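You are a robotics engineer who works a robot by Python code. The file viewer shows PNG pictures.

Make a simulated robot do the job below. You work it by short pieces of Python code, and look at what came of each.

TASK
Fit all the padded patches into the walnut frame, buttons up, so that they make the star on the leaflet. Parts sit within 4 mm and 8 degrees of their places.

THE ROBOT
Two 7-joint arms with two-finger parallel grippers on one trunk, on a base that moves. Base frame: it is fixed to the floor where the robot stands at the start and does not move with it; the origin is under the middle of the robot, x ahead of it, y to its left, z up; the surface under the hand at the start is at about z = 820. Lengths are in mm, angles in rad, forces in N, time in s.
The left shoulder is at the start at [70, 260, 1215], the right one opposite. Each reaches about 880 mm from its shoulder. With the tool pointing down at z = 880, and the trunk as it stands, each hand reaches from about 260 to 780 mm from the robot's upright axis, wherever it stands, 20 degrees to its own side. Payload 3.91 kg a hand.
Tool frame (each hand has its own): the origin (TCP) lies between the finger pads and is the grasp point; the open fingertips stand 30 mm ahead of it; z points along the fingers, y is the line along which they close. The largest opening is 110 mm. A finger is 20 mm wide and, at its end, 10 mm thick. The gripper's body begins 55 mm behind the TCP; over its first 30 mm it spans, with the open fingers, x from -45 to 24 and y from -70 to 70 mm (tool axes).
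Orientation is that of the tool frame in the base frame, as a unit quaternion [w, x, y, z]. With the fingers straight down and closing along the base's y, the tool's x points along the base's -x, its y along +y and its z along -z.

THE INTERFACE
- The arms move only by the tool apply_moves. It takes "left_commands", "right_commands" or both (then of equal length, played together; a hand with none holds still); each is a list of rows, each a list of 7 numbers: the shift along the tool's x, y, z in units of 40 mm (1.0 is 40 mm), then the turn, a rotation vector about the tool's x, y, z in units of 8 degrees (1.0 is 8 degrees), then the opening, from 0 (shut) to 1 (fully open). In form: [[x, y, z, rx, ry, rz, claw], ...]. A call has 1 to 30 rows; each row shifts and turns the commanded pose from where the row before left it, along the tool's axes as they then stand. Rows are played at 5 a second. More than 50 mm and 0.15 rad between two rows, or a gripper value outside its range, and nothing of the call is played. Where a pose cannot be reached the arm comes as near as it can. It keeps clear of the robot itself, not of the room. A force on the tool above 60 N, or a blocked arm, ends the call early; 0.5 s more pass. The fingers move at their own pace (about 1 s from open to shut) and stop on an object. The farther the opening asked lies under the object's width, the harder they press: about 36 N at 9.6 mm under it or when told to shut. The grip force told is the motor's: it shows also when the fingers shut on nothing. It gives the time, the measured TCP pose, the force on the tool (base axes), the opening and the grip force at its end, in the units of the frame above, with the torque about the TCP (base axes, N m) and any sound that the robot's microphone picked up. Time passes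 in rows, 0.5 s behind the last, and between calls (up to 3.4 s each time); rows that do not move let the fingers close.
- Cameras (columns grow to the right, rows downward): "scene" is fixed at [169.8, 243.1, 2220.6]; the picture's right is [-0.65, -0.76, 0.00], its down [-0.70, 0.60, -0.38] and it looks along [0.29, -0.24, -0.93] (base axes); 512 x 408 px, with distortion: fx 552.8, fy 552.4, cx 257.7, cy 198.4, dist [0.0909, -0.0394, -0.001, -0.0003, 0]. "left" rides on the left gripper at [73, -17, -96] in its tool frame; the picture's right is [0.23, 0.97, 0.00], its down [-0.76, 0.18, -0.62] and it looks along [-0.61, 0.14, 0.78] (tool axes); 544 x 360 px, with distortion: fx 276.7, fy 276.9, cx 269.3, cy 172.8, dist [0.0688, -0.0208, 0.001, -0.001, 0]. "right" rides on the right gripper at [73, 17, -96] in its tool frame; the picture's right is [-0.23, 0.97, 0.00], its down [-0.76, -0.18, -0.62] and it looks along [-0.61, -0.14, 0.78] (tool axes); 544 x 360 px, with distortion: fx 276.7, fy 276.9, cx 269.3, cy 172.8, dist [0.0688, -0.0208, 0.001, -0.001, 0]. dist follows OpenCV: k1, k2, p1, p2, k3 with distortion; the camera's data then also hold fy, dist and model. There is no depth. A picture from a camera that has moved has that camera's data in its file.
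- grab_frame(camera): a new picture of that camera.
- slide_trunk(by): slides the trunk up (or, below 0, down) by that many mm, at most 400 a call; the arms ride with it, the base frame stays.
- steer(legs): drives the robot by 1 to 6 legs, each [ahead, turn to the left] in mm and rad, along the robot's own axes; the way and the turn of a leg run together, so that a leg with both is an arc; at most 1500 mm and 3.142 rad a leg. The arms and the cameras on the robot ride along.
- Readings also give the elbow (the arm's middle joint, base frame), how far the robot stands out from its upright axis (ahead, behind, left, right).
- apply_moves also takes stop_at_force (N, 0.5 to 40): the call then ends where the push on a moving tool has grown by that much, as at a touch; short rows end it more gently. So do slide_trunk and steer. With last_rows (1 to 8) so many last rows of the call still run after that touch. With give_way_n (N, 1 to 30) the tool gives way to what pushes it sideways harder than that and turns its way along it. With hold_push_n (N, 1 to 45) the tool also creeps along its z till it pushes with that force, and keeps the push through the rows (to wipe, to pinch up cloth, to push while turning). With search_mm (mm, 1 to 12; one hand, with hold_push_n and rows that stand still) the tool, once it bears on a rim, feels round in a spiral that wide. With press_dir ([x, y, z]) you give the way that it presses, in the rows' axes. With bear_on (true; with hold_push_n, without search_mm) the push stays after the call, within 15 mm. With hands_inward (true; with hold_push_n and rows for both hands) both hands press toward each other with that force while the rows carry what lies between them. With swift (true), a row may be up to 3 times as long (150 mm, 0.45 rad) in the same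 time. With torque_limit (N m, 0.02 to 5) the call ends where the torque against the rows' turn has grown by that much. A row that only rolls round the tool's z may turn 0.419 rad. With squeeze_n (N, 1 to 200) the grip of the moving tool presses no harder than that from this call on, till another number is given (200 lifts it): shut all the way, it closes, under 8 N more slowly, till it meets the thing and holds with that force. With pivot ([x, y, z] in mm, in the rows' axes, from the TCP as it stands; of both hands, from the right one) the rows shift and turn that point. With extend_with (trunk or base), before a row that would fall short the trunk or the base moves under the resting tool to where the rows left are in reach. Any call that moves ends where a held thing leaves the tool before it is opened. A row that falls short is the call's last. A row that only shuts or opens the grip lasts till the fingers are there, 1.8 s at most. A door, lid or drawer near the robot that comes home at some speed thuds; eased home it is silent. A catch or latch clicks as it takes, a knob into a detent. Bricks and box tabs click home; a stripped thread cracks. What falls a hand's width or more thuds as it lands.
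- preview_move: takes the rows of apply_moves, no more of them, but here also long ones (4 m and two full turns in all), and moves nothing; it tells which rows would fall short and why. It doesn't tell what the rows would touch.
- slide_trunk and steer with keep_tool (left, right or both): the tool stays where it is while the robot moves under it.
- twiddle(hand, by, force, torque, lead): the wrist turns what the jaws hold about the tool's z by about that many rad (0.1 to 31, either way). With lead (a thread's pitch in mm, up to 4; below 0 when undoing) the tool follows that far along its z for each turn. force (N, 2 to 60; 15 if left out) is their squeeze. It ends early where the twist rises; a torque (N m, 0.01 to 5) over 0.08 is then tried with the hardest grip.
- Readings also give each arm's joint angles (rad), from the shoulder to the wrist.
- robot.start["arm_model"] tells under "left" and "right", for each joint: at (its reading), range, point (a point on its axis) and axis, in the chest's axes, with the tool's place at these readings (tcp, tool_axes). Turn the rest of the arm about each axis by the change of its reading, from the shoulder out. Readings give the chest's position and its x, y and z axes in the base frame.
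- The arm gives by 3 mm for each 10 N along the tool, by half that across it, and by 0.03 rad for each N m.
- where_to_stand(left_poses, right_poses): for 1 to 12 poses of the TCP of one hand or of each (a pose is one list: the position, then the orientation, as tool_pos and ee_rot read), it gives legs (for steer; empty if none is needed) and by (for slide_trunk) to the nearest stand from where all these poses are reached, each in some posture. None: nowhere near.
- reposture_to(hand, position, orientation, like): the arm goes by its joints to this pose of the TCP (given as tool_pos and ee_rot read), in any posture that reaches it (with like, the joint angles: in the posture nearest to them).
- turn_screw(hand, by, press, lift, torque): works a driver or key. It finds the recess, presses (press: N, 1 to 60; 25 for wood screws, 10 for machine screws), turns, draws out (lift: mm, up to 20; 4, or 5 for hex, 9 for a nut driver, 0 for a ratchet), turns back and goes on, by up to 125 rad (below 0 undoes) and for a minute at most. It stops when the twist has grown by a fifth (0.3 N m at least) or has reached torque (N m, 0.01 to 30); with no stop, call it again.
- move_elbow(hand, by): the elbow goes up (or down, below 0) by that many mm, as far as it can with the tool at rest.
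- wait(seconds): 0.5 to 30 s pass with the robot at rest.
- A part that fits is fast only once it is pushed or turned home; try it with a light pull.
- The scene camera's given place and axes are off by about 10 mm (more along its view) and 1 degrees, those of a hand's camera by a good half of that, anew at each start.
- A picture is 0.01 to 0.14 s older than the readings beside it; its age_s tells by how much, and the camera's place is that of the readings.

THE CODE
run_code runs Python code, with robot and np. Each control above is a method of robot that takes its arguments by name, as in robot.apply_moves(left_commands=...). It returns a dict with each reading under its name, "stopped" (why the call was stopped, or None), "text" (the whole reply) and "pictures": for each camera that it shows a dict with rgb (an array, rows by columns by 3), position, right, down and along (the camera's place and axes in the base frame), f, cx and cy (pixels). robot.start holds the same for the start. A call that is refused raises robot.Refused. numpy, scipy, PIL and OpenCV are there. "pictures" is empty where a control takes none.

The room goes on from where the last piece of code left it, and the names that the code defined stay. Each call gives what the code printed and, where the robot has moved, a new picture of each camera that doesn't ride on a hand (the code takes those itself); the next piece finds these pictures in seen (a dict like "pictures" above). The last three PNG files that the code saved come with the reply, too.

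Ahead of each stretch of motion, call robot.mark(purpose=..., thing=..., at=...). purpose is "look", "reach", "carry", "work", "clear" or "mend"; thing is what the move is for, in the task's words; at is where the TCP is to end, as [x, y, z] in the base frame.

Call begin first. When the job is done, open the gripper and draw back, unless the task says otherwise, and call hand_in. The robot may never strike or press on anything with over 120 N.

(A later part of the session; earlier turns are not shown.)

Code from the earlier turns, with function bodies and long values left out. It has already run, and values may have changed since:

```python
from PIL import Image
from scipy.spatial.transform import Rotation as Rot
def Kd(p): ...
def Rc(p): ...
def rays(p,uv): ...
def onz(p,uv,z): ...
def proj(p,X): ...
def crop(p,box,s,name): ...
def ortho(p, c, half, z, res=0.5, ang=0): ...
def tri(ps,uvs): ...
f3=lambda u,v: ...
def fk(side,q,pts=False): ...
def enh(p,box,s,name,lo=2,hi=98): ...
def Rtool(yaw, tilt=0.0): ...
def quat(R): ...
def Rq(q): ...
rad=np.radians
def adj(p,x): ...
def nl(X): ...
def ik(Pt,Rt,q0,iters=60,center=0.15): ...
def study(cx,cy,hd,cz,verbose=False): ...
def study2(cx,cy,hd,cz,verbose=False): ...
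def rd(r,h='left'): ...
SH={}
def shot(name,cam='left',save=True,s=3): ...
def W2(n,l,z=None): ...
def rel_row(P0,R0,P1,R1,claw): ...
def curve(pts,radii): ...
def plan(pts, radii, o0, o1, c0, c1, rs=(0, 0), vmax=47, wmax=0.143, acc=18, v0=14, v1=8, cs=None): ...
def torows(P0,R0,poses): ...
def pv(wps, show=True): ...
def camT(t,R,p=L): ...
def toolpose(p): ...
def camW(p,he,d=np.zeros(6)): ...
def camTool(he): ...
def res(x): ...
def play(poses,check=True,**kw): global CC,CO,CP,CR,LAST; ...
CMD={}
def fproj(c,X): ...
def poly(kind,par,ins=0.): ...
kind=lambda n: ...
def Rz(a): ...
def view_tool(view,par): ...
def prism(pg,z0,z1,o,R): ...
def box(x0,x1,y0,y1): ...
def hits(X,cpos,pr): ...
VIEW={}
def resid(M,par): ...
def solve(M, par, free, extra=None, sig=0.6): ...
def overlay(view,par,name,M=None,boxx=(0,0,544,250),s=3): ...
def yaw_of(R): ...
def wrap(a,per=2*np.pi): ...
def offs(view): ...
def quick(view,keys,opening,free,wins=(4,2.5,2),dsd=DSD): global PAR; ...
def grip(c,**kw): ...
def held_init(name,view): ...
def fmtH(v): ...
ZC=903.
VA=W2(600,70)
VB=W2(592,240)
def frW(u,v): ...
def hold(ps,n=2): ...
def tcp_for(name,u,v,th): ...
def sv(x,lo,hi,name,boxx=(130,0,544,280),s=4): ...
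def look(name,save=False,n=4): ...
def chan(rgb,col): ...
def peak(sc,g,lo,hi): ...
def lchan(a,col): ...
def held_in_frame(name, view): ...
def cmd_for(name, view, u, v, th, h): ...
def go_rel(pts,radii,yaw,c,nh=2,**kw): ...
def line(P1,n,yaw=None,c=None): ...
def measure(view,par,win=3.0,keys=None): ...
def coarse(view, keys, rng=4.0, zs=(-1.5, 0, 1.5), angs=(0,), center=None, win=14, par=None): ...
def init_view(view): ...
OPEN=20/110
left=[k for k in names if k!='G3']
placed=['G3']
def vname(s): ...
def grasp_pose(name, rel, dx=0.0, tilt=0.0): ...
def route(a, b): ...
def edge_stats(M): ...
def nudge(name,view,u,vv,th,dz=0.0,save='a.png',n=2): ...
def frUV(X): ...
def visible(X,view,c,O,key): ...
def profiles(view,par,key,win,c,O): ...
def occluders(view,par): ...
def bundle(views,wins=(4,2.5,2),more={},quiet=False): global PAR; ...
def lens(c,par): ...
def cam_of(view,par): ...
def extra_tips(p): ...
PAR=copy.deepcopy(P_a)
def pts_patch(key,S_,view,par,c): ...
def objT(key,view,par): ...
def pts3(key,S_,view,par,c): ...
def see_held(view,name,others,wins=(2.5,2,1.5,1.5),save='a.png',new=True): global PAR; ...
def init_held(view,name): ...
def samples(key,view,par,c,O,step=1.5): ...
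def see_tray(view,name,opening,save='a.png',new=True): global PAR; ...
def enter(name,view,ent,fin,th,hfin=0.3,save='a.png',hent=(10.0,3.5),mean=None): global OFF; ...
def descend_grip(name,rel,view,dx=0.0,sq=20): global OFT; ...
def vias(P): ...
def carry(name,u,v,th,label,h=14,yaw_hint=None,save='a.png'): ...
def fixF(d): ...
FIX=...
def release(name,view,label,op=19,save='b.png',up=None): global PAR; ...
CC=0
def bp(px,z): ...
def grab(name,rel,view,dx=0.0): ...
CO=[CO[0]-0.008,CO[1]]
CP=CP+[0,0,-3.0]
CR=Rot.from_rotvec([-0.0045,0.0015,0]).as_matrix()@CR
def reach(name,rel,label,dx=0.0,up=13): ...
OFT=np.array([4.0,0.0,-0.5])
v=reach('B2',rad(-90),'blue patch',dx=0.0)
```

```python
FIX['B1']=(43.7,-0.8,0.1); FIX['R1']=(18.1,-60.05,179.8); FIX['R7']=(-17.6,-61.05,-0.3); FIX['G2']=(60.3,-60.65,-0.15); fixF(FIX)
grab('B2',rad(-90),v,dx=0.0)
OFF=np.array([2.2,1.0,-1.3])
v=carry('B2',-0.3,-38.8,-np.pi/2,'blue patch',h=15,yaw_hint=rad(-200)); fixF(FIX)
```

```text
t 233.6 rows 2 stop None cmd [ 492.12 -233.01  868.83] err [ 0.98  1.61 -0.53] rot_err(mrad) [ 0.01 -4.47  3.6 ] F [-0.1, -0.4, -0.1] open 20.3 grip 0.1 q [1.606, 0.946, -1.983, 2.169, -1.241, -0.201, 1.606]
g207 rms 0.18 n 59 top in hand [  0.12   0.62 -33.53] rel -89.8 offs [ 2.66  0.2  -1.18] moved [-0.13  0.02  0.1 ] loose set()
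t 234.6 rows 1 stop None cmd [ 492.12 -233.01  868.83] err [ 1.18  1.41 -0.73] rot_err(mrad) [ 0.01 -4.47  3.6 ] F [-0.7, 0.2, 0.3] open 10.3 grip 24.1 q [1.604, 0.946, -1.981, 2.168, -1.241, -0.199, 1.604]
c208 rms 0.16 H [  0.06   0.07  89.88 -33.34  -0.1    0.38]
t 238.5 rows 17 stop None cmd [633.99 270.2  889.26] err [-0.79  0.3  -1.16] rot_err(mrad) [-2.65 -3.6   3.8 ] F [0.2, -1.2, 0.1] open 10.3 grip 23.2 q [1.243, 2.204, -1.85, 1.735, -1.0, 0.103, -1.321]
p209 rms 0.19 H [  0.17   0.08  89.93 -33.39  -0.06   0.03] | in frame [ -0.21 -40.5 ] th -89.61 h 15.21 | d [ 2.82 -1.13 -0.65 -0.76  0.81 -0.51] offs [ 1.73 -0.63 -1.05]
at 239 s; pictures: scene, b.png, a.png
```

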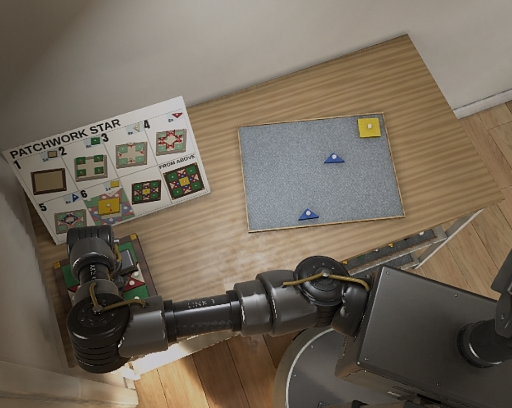

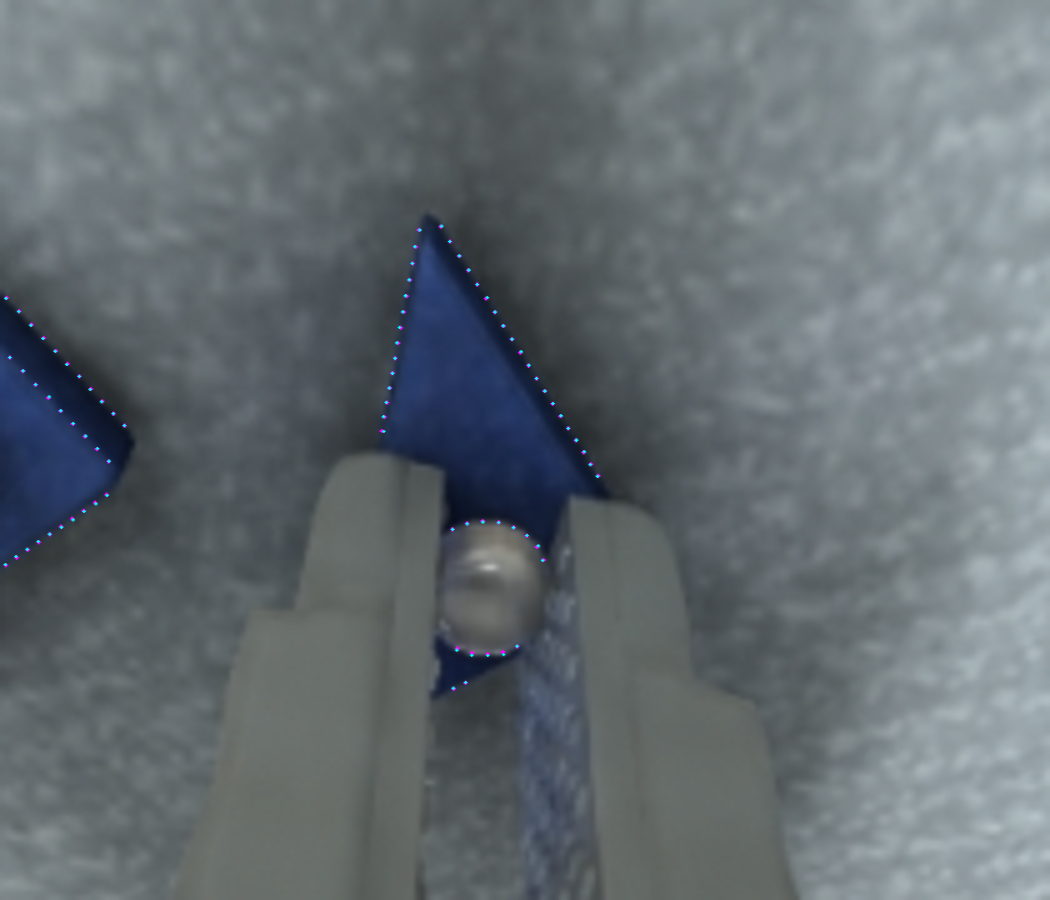

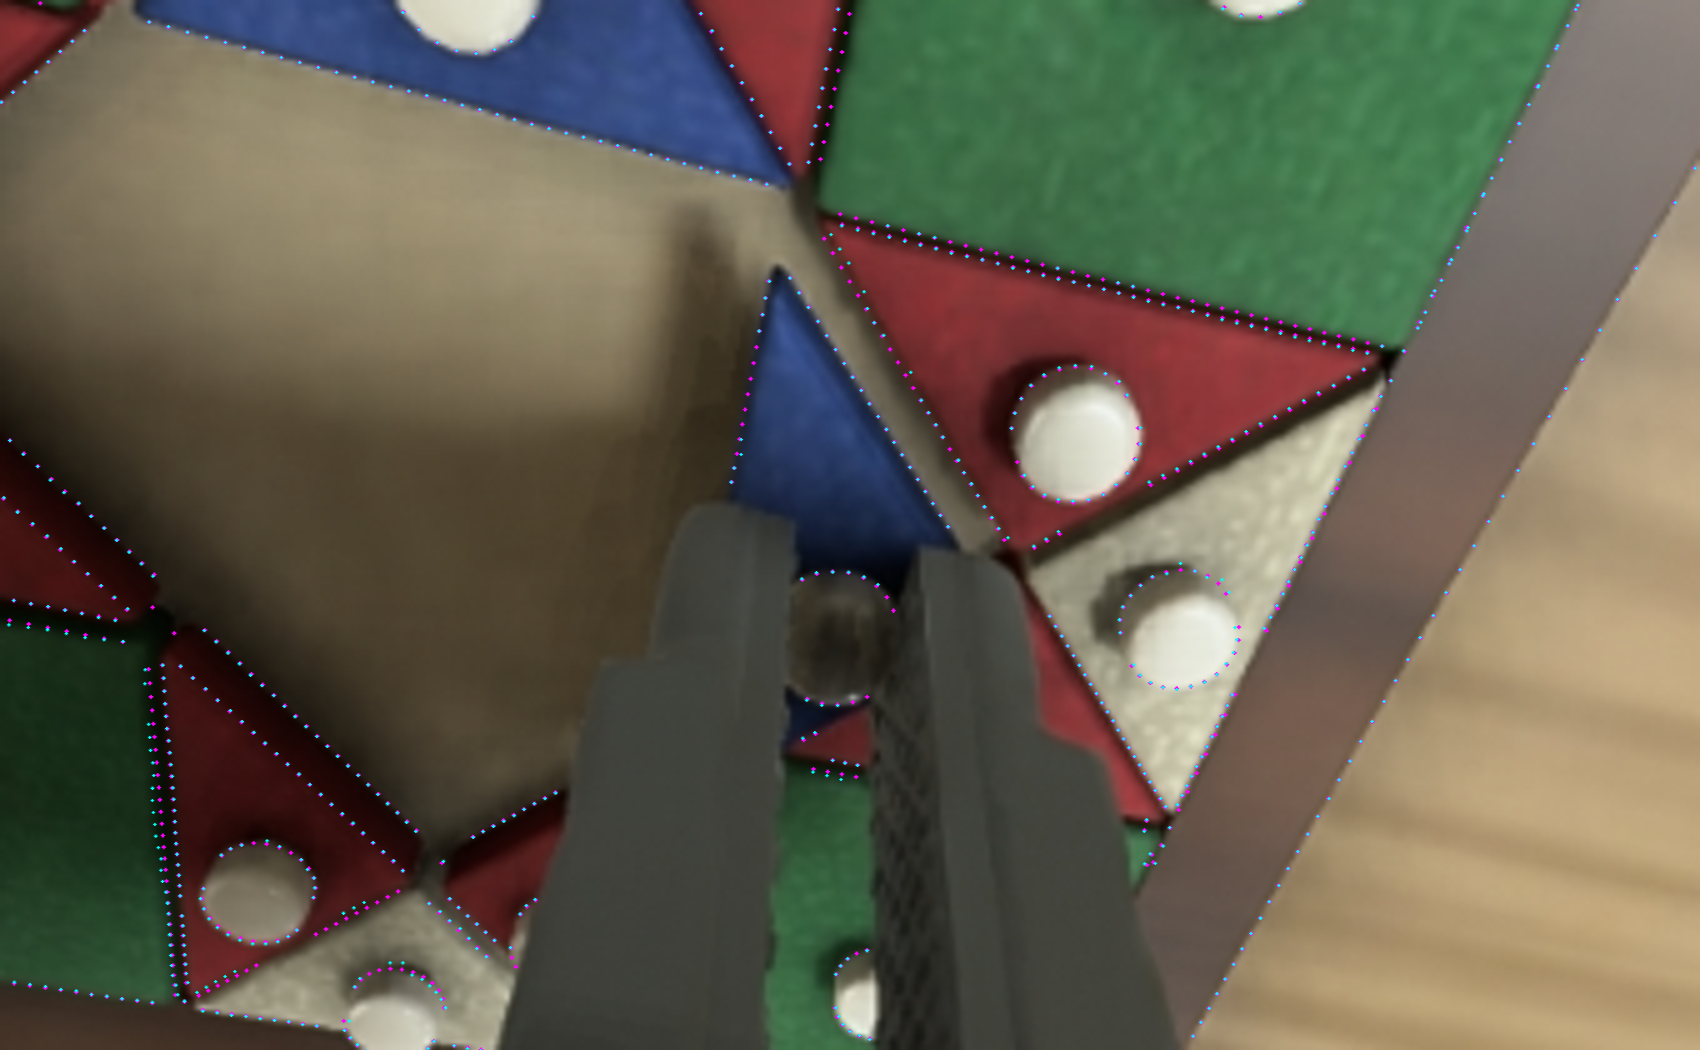

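```python
v=enter('B2',v,(-0.2,-39.8),(-0.1,-43.1),-np.pi/2,hfin=0.5,hent=(10.0,3.5),mean=(2.1,-0.2,-1.0)); fixF(FIX)
```

```text
t 239.8 rows 6 stop None cmd [633.03 267.59 874.52] err [0.67 0.11 0.48] rot_err(mrad) [-0.35 -1.97  2.36] F [0.9, -0.1, 0.6] open 10.3 grip 23.9 q [1.255, 2.19, -1.883, 1.73, -0.977, 0.093, -1.325]
   torque [-0.01, 0.0, 0.02]
e210 rms 0.21 H [  0.11   0.1   89.91 -33.29   0.04   0.04] | in frame [  0.49 -42.72] th -90.17 h 0.38 | d [ 3.23 -0.17  0.91  1.42  0.94  0.22] offs [ 2.55 -0.34 -1.24]
   shifted to {'G1': [-61.18, 60.99, 0.13]}
at 240 s; pictures: scene, a.png
```

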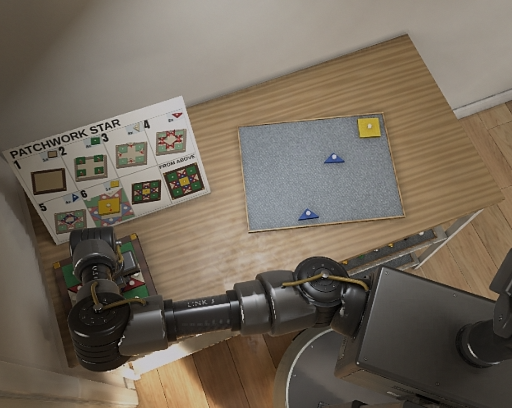

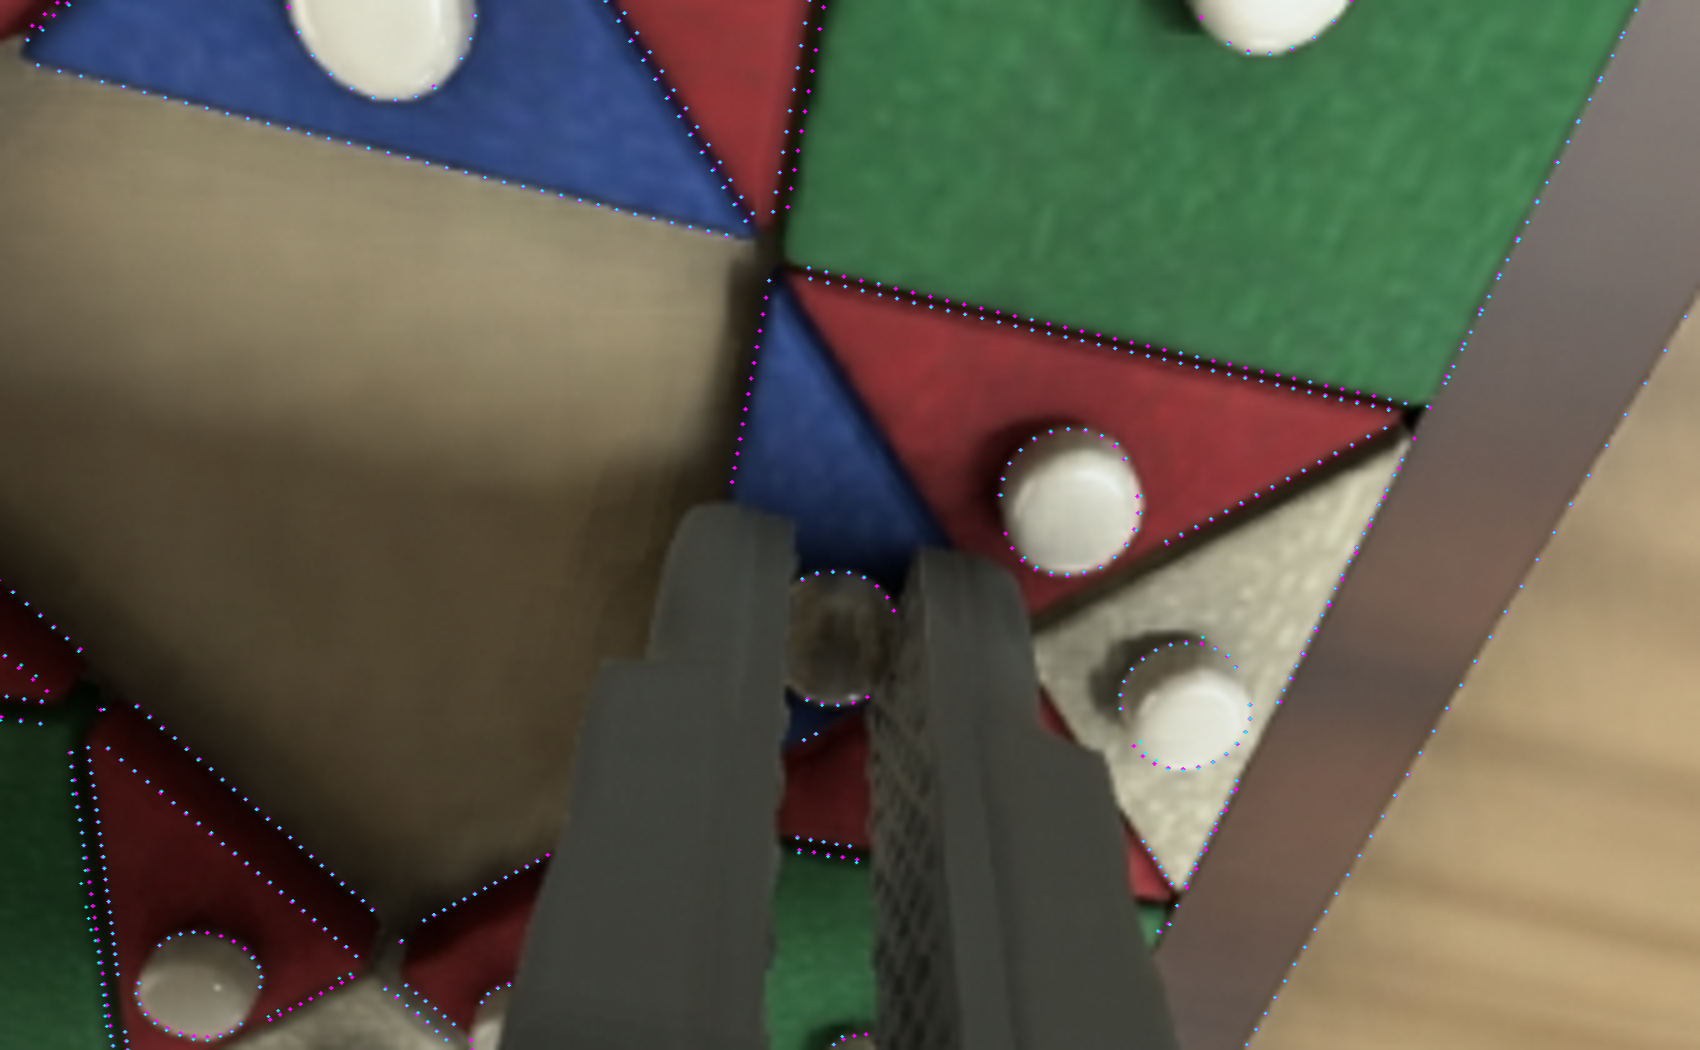

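```python
OFF=offs(v)[0]
def vias(P):
    if P[1]>-215: return [np.array([610.,-45.])]
    return [VB,VA]
v=release('B2',v,'blue patch',op=16.8)
OFT=np.array([2.8,-0.3,-1.0])
v=reach('B3',rad(-90),'blue patch',dx=0.0)
```

```text
t 240.4 rows 1 stop None cmd [633.03 267.59 874.52] err [0.67 0.11 0.38] rot_err(mrad) [-0.35 -1.97  2.36] F [0.4, -0.3, 0.0] open 17.4 grip 0.1 q [1.255, 2.19, -1.883, 1.73, -0.977, 0.093, -1.325]
r211 rms 0.22 top in hand z -33.66 {'G3': [-60.71, -60.29, 0.1], 'G2': [60.38, -60.73, 0.02], 'G1': [-61.11, 60.98, 0.17], 'G0': [60.55, 60.6, 0.12], 'C1': [-78.48, 1.21, 0.17], 'C2': [-1.19, 78.12, -90.15], 'C3': [0.18, -77.97, 89.87], 'R0': [18.5, 60.62, 179.78], 'R6': [-17.12, 60.27, 0.34], 'R3': [59.91, 18.9, -89.87], 'R2': [61.16, -18.02, 90.22], 'R5': [-60.46, 17.94, -90.24], 'R7': [-17.68, -61.05, -0.24], 'R1': [18.31, -60.09, 179.85], 'B1': [43.74, -0.66, 0.05], 'B2': [0.56, -42.82, -90.37]}
t 243.9 rows 16 stop None cmd [ 450.35 -202.82  881.53] err [ 0.85 -0.48 -3.63] rot_err(mrad) [ 0.12 -4.47  7.51] F [0.0, -0.4, 0.5] open 20.1 grip 0.0 q [1.639, 0.916, -2.026, 2.374, -1.258, -0.258, 1.876]
h212 rms 0.11 n 65 top in hand [ -0.65  -0.06 -43.54] rel -89.6 offs [ 2.43 -0.92 -3.86] moved [ 0.25 -0.01  0.06] loose set()
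at 244 s; pictures: scene, b.png, a.png
```

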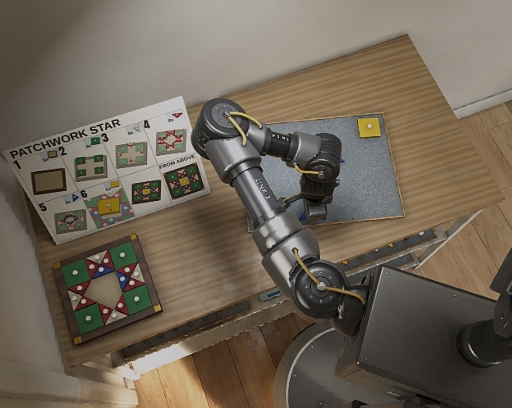

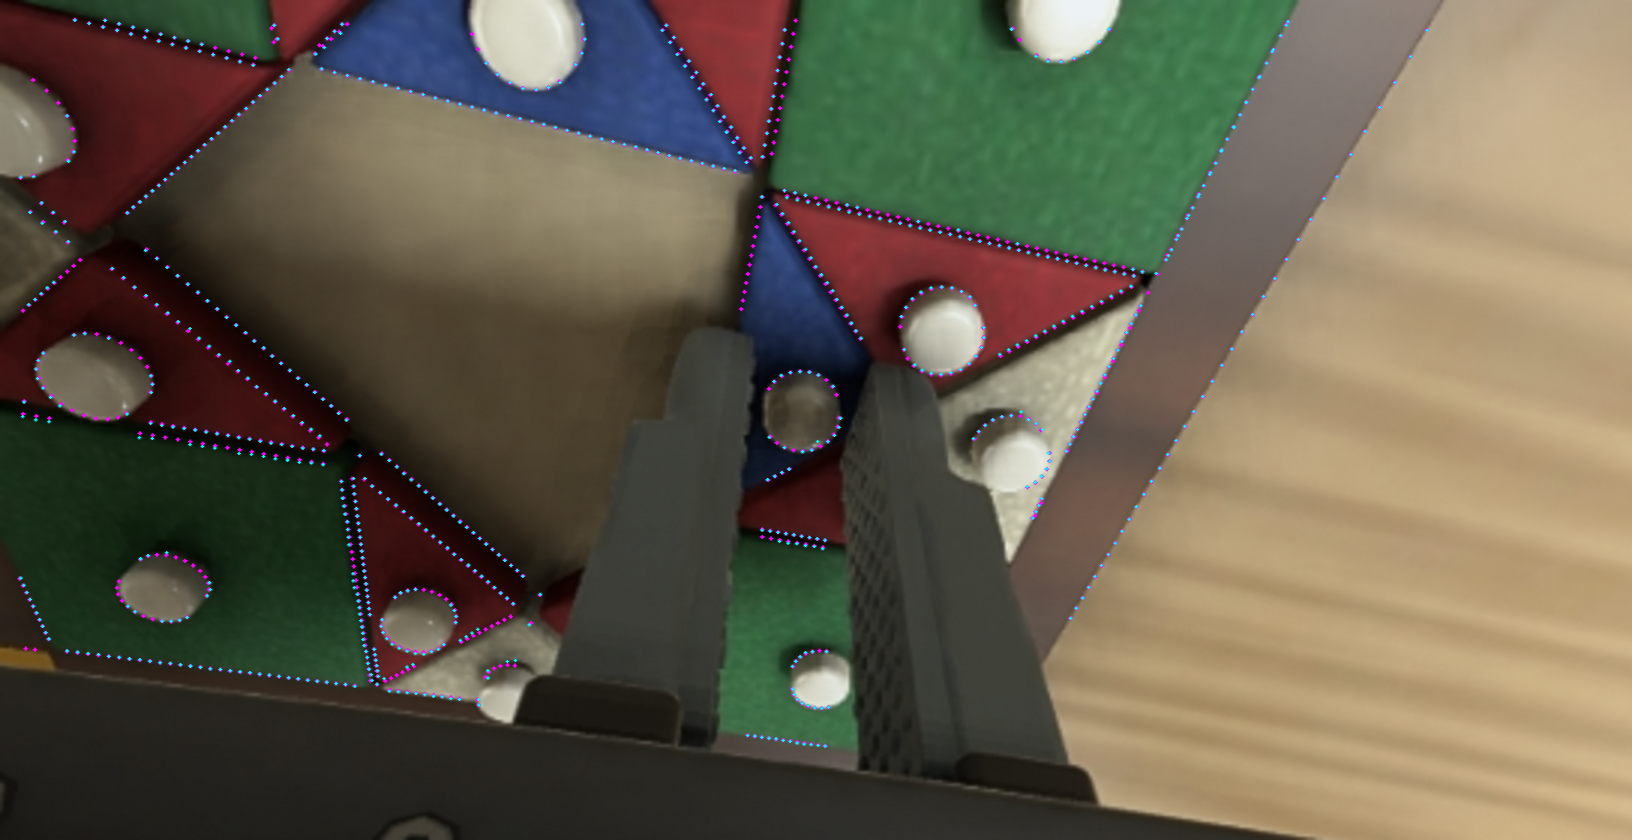

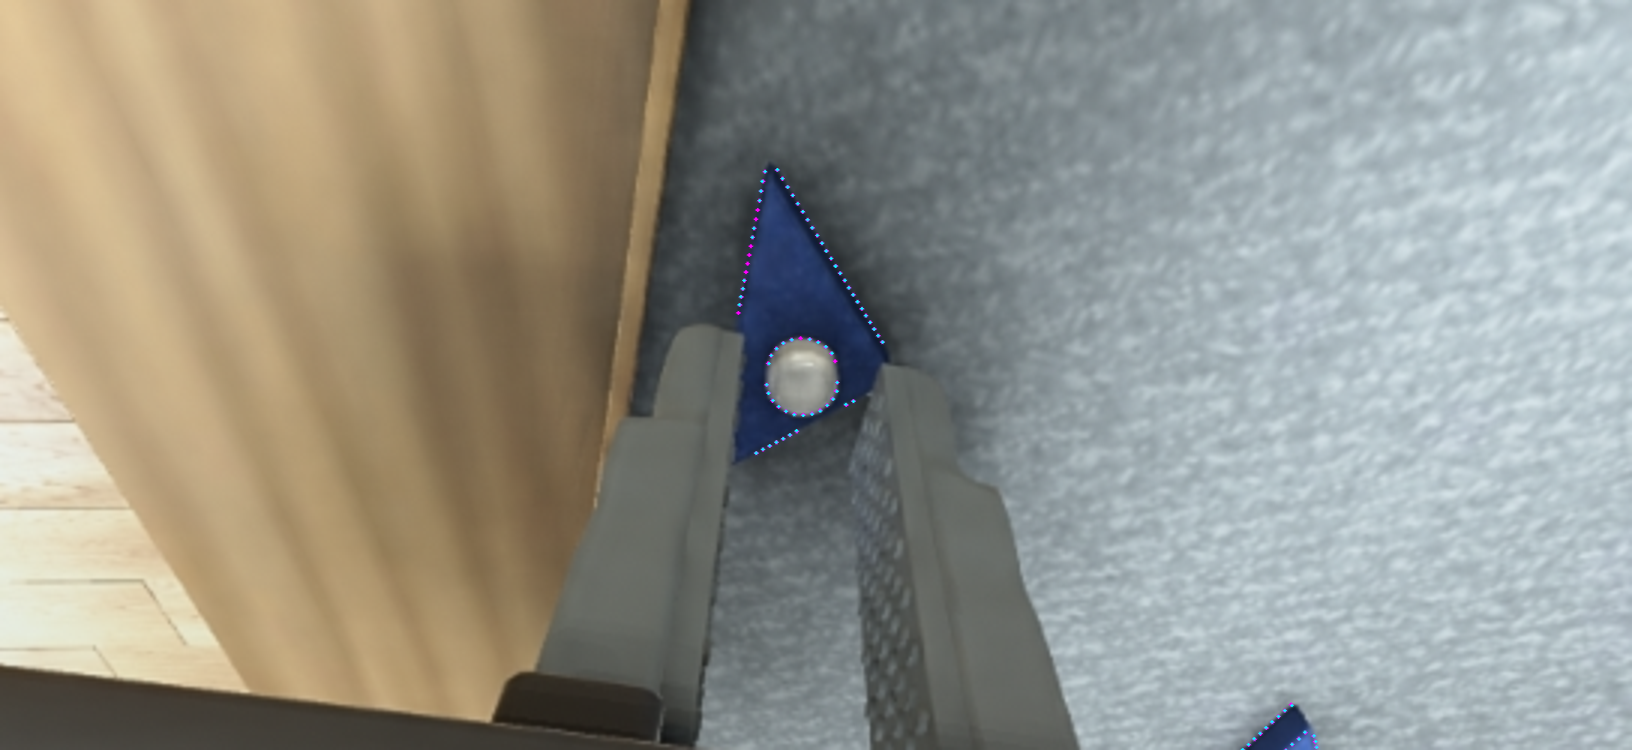

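```python
ZM=-2.0
def descend_grip(name,rel,view,dx=0.0,sq=20):
    global OFT
    P1,yaw=grasp_pose(name,rel,dx); d,dy=offs(view); OFT=d.copy(); d=d.copy(); d[2]+=0.5*(ZM-d[2]); OFT[2]=d[2]; Pc=P1-d; yaw=CO[0]+wrap(yaw-dy-CO[0])
    a=np.r_[Pc[:2],CP[2]-2.5]; big=np.linalg.norm(Pc[:2]-CP[:2])>2.0
    if not big: a[2]=CP[2]-5
    ps=[(a,[yaw,CO[1]],CC),((a+Pc)/2-[0,0,0.7],[yaw,CO[1]],CC),(Pc,[yaw,CO[1]],CC)] if big else [(a,[yaw,CO[1]],CC),(Pc,[yaw,CO[1]],CC)]
    r=play(ps)
    v2=vname('g'); see_tray(v2,name,20,save=None)
    r=grip(0.0,squeeze_n=sq); assert r['left_opening']>8
    held_init(name,v2); left.remove(name); v3=vname('c'); look(v3); h0=PAR['H:'+name].copy(); h0[1]=0.12
    VIEW[v3]=dict(keys=['T:'+k for k in left]+['H:'+name],open=11.5); PAR['d:'+v3]=np.zeros(6)
    PAR['d:'+v3][:3]=view_tool(v2,PAR)[0]-toolpose(SH[v3])[0]
    M,SD,rms=quick(v3,VIEW[v3]['keys'],11.5,{'H:'+name:(h0,[1.5,.15,.06,.35,.012,.012])},wins=(4,3,2))
    print(v3,'rms %.2f'%rms,'H',fmtH(PAR['H:'+name])); overlay(v3,PAR,'b.png',M,(170,20,380,200),5)
FIX['R0']=(18.5,60.45,179.7); fixF(FIX)
grab('B3',rad(-90),v,dx=0.0)
OFF=np.array([1.0,0.8,-1.5]); ZC=905
v=carry('B3',0.0,39.0,np.pi/2,'blue patch',h=15,yaw_hint=rad(-20)); fixF(FIX)
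```

```text
t 244.7 rows 2 stop None cmd [ 450.97 -202.22  870.46] err [ 1.73 -0.78 -1.86] rot_err(mrad) [ 1.04 -6.24  4.23] F [0.0, -0.5, -0.7] open 20.1 grip 0.1 q [1.607, 0.915, -2.03, 2.353, -1.246, -0.284, 1.847]
g213 rms 0.10 n 55 top in hand [ -0.73  -0.12 -32.89] rel -90.0 offs [ 1.72 -1.66 -3.44] moved [-0.19 -0.08 -0.  ] loose set()
t 245.5 rows 1 stop None cmd [ 450.97 -202.22  870.46] err [ 2.03 -0.88 -1.76] rot_err(mrad) [ 1.04 -6.24  4.23] F [-0.5, 0.4, 0.7] open 10.1 grip 25.2 q [1.607, 0.916, -2.028, 2.351, -1.246, -0.283, 1.845]
c214 rms 0.11 H [ -0.63   0.03  90.02 -32.99  -0.12   0.06]
t 249.6 rows 19 stop None cmd [662.18 343.26 889.1 ] err [ 2.52  1.64 -1.1 ] rot_err(mrad) [-0.68 -3.94  4.33] F [0.3, -0.9, -0.9] open 10.2 grip 22.3 q [1.328, 2.18, -1.883, 1.386, -1.084, 0.225, 1.524]
p215 rms 0.22 H [ -0.85   0.2   90.35 -33.11   0.38   0.17] | in frame [ 1.57 39.41] th 90.61 h 13.86 | d [ 0.32  0.06 -0.63  0.16 -2.51  0.5 ] offs [ 2.63  0.48 -2.51]
   shifted to {'R3': [60.16, 19.45, -89.9]}
at 250 s; pictures: scene, b.png, a.png
```

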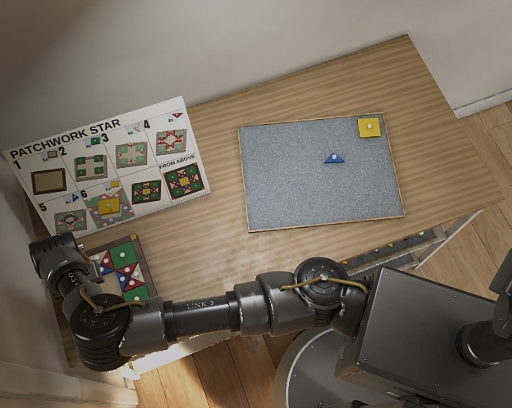

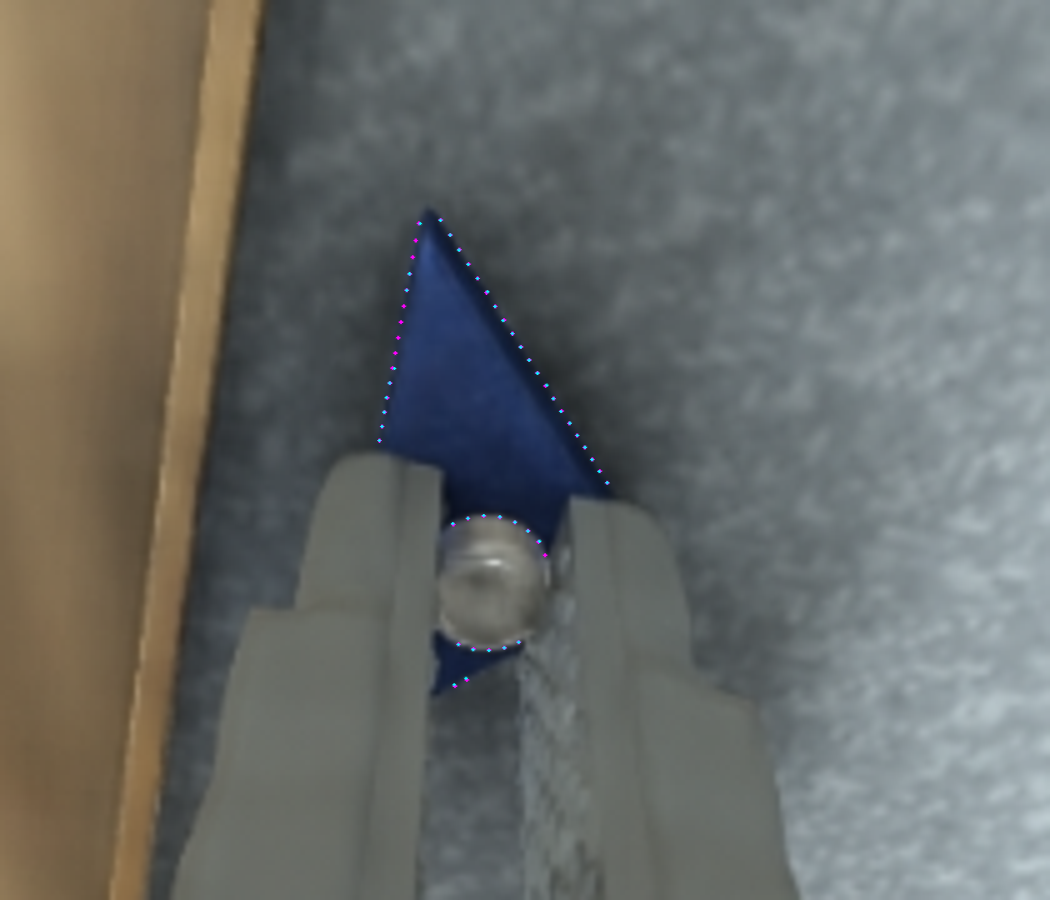

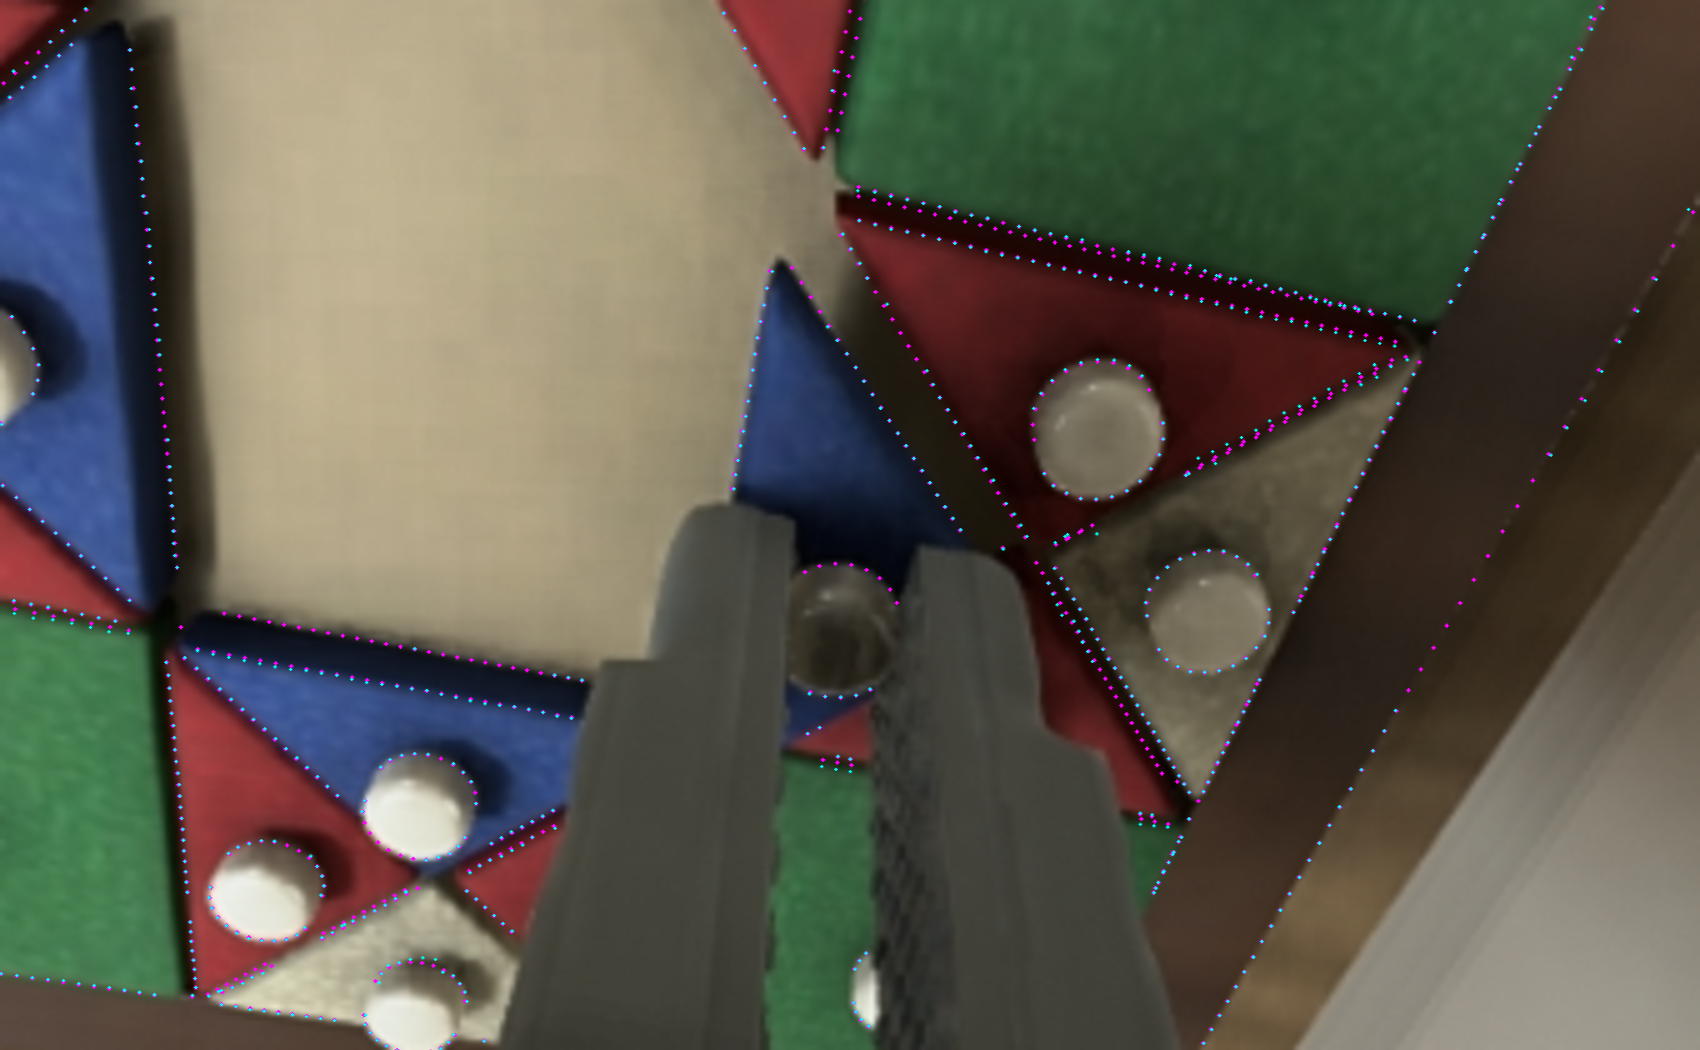

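```python
v=enter('B3',v,(-0.4,39.2),(0.0,43.4),np.pi/2,hfin=0.7,hent=(10.3,3.8),mean=(2.6,0.3,-1.5)); fixF(FIX)
```

```text
t 250.9 rows 6 stop None cmd [662.05 347.59 875.43] err [-0.05  1.61 -0.43] rot_err(mrad) [-4.64 -3.23  2.86] F [-2.0, -0.7, 1.4] open 10.2 grip 22.0 q [1.354, 2.175, -1.936, 1.365, -1.056, 0.23, 1.501]
   torque [-0.08, 0.09, 0.02]
e216 rms 0.22 H [ -0.78   0.17  90.3  -33.08   0.26  -0.09] | in frame [-2.81 42.31] th 89.94 h 1.89 | d [-0.68 -0.25 -0.22  0.57 -2.43 -0.85] offs [-0.34  0.45 -0.85]
   shifted to {'G1': [-60.91, 61.04, -0.01], 'R6': [-17.79, 60.44, 0.62]}
at 251 s; pictures: scene, a.png
```

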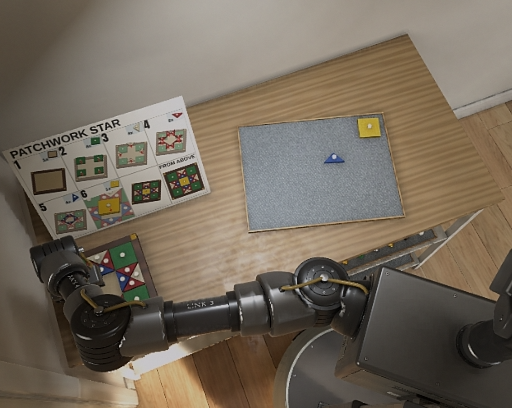

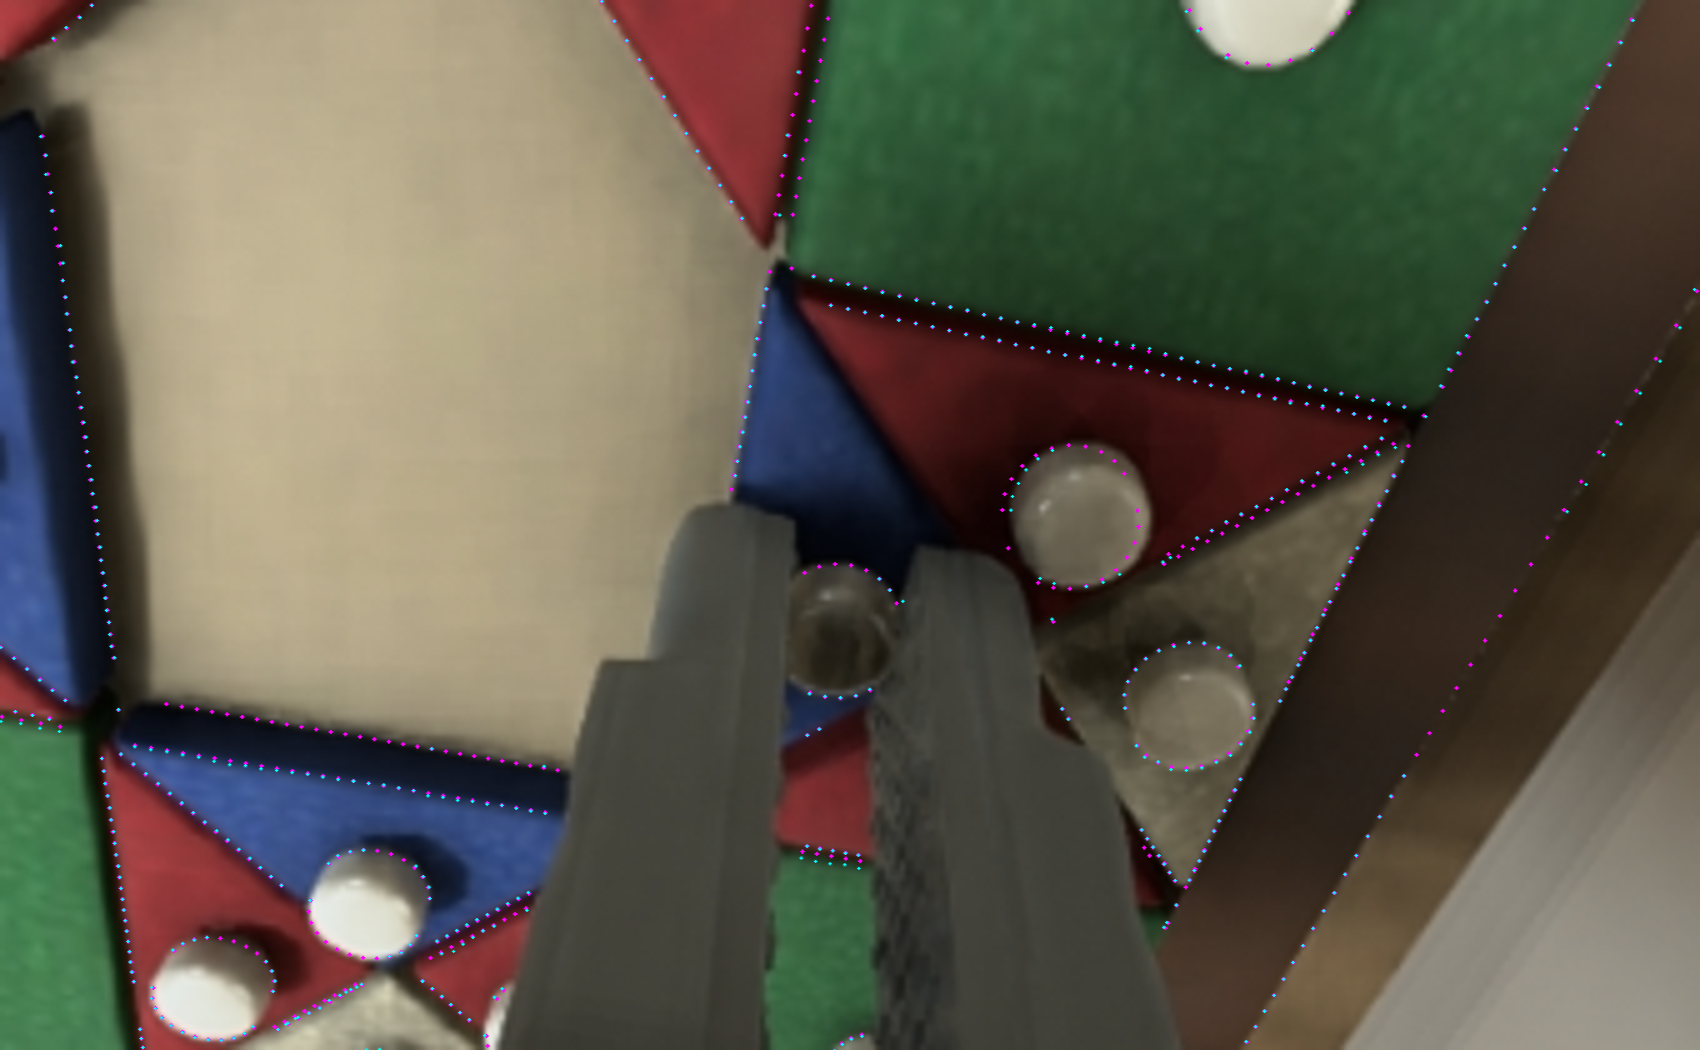

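```python
FIX['R6']=(-17.9,61.2,0.5); fixF(FIX); see_held(v,'B3',placed,new=False,save=None); print(PAR['F:R6']*[1,1,57.3])
v=nudge('B3',v,-0.1,43.4,np.pi/2,dz=-1.2)
```

```text
e216 rms 0.22 H [ -0.78   0.17  90.3  -33.08   0.26  -0.09] | in frame [-2.9  42.32] th 89.96 h 1.94 | d [-0.76 -0.21 -0.17  0.5  -2.29 -0.57] offs [-0.43  0.48 -0.79]
   shifted to {'G1': [-61.0, 61.06, 0.0]}
[-17.9  61.2   0.5]
t 251.5 rows 3 stop None cmd [665.05 347.67 874.23] err [-2.05  2.43  2.57] rot_err(mrad) [-2.32 -1.62  2.14] F [-2.9, -0.6, 3.0] open 10.2 grip 22.4 q [1.353, 2.166, -1.939, 1.354, -1.056, 0.234, 1.497]
   torque [-0.08, 0.07, -0.09]
n217 rms 0.21 H [ -0.79   0.17  90.22 -33.09   0.25  -0.12] | in frame [-2.08 43.21] th 89.81 h 1.87 | d [ 0.28 -0.69 -0.29 -1.04  0.08 -1.71] offs [-2.31  0.98  0.34]
   shifted to {'R6': [-17.99, 60.85, 0.6], 'R5': [-60.89, 18.01, -90.09]}
at 252 s; pictures: scene, a.png
```

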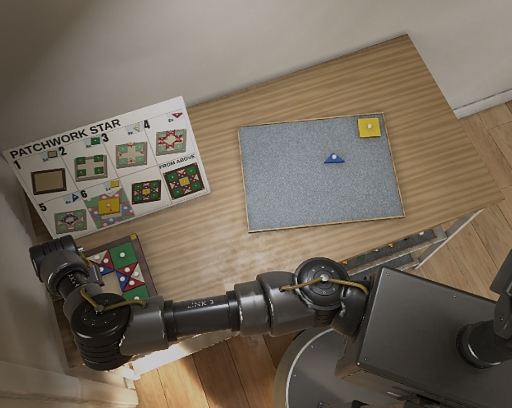

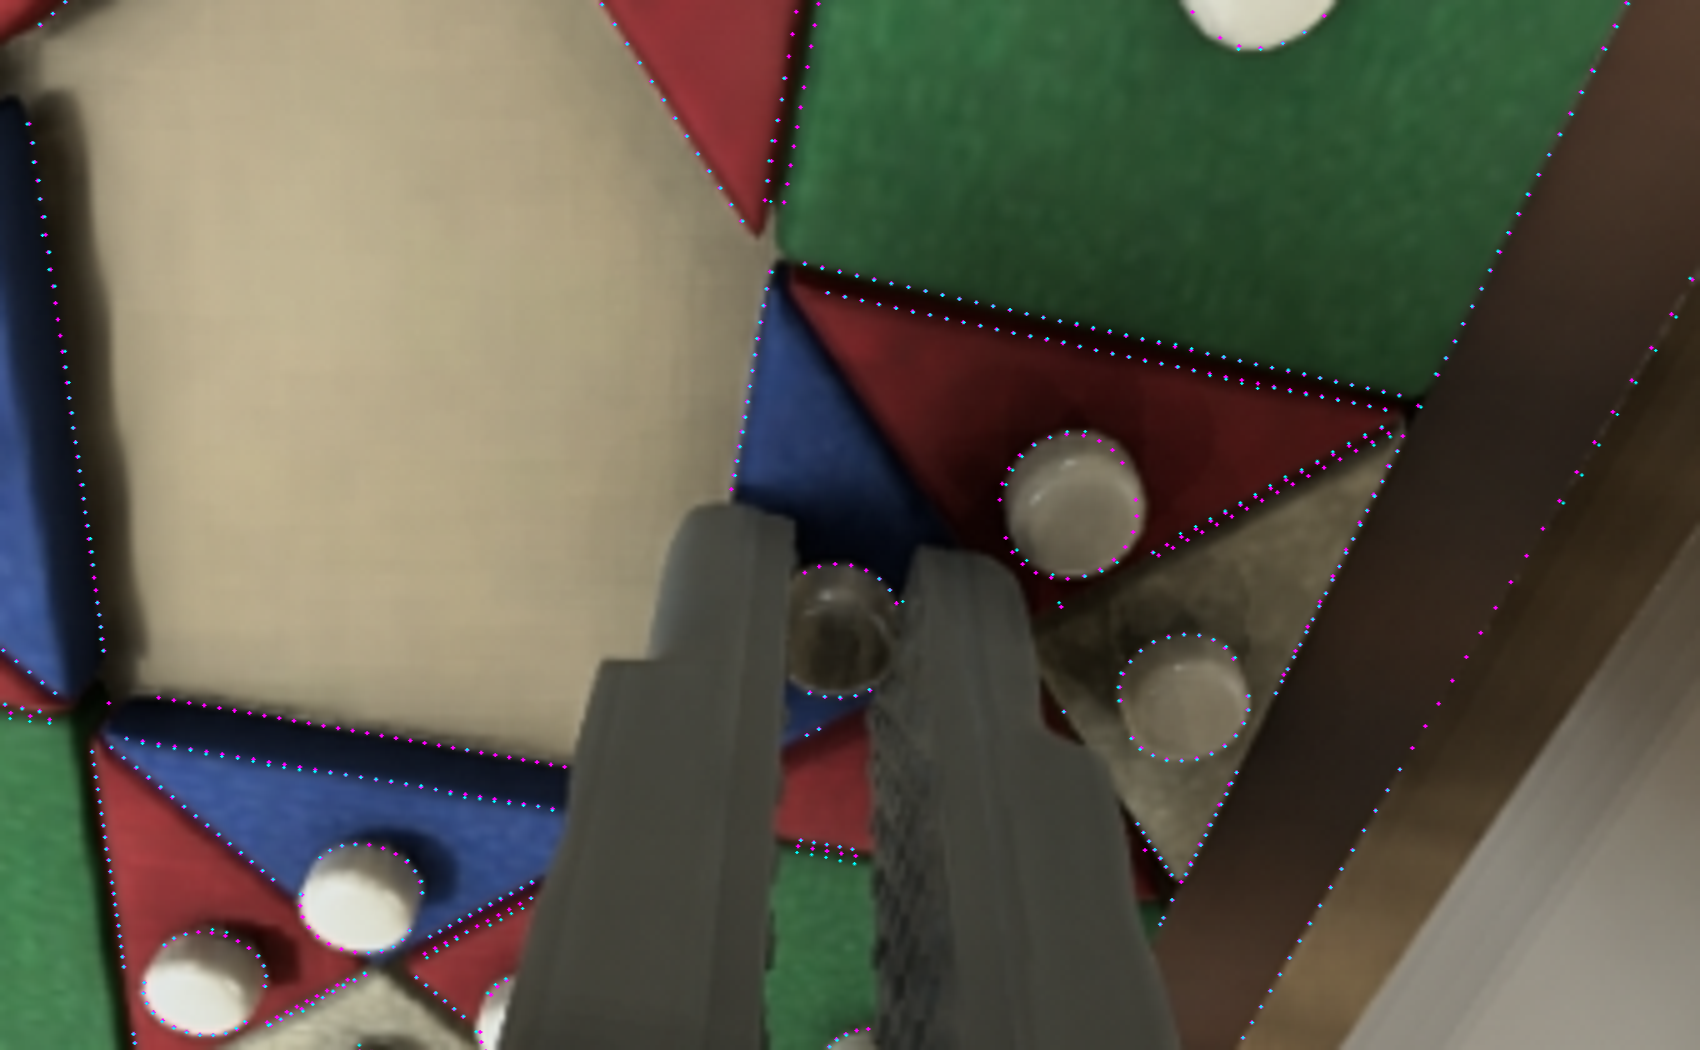

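```python
def big(view,box,z,fn,g=0.55):
    a=SH[view]['f32'].clip(0,255)/255; im=Image.fromarray((255*a**g).astype(np.uint8)).crop(box); im=im.resize((im.width*z,im.height*z),Image.BICUBIC)
    if fn: im.save(fn)
    return im
look('x218',n=12)
big('x218',(220,20,420,200),8,'a.png'); big('p215',(220,20,420,200),8,'b.png')
```

```text
at 252 s; pictures: a.png, b.png
```

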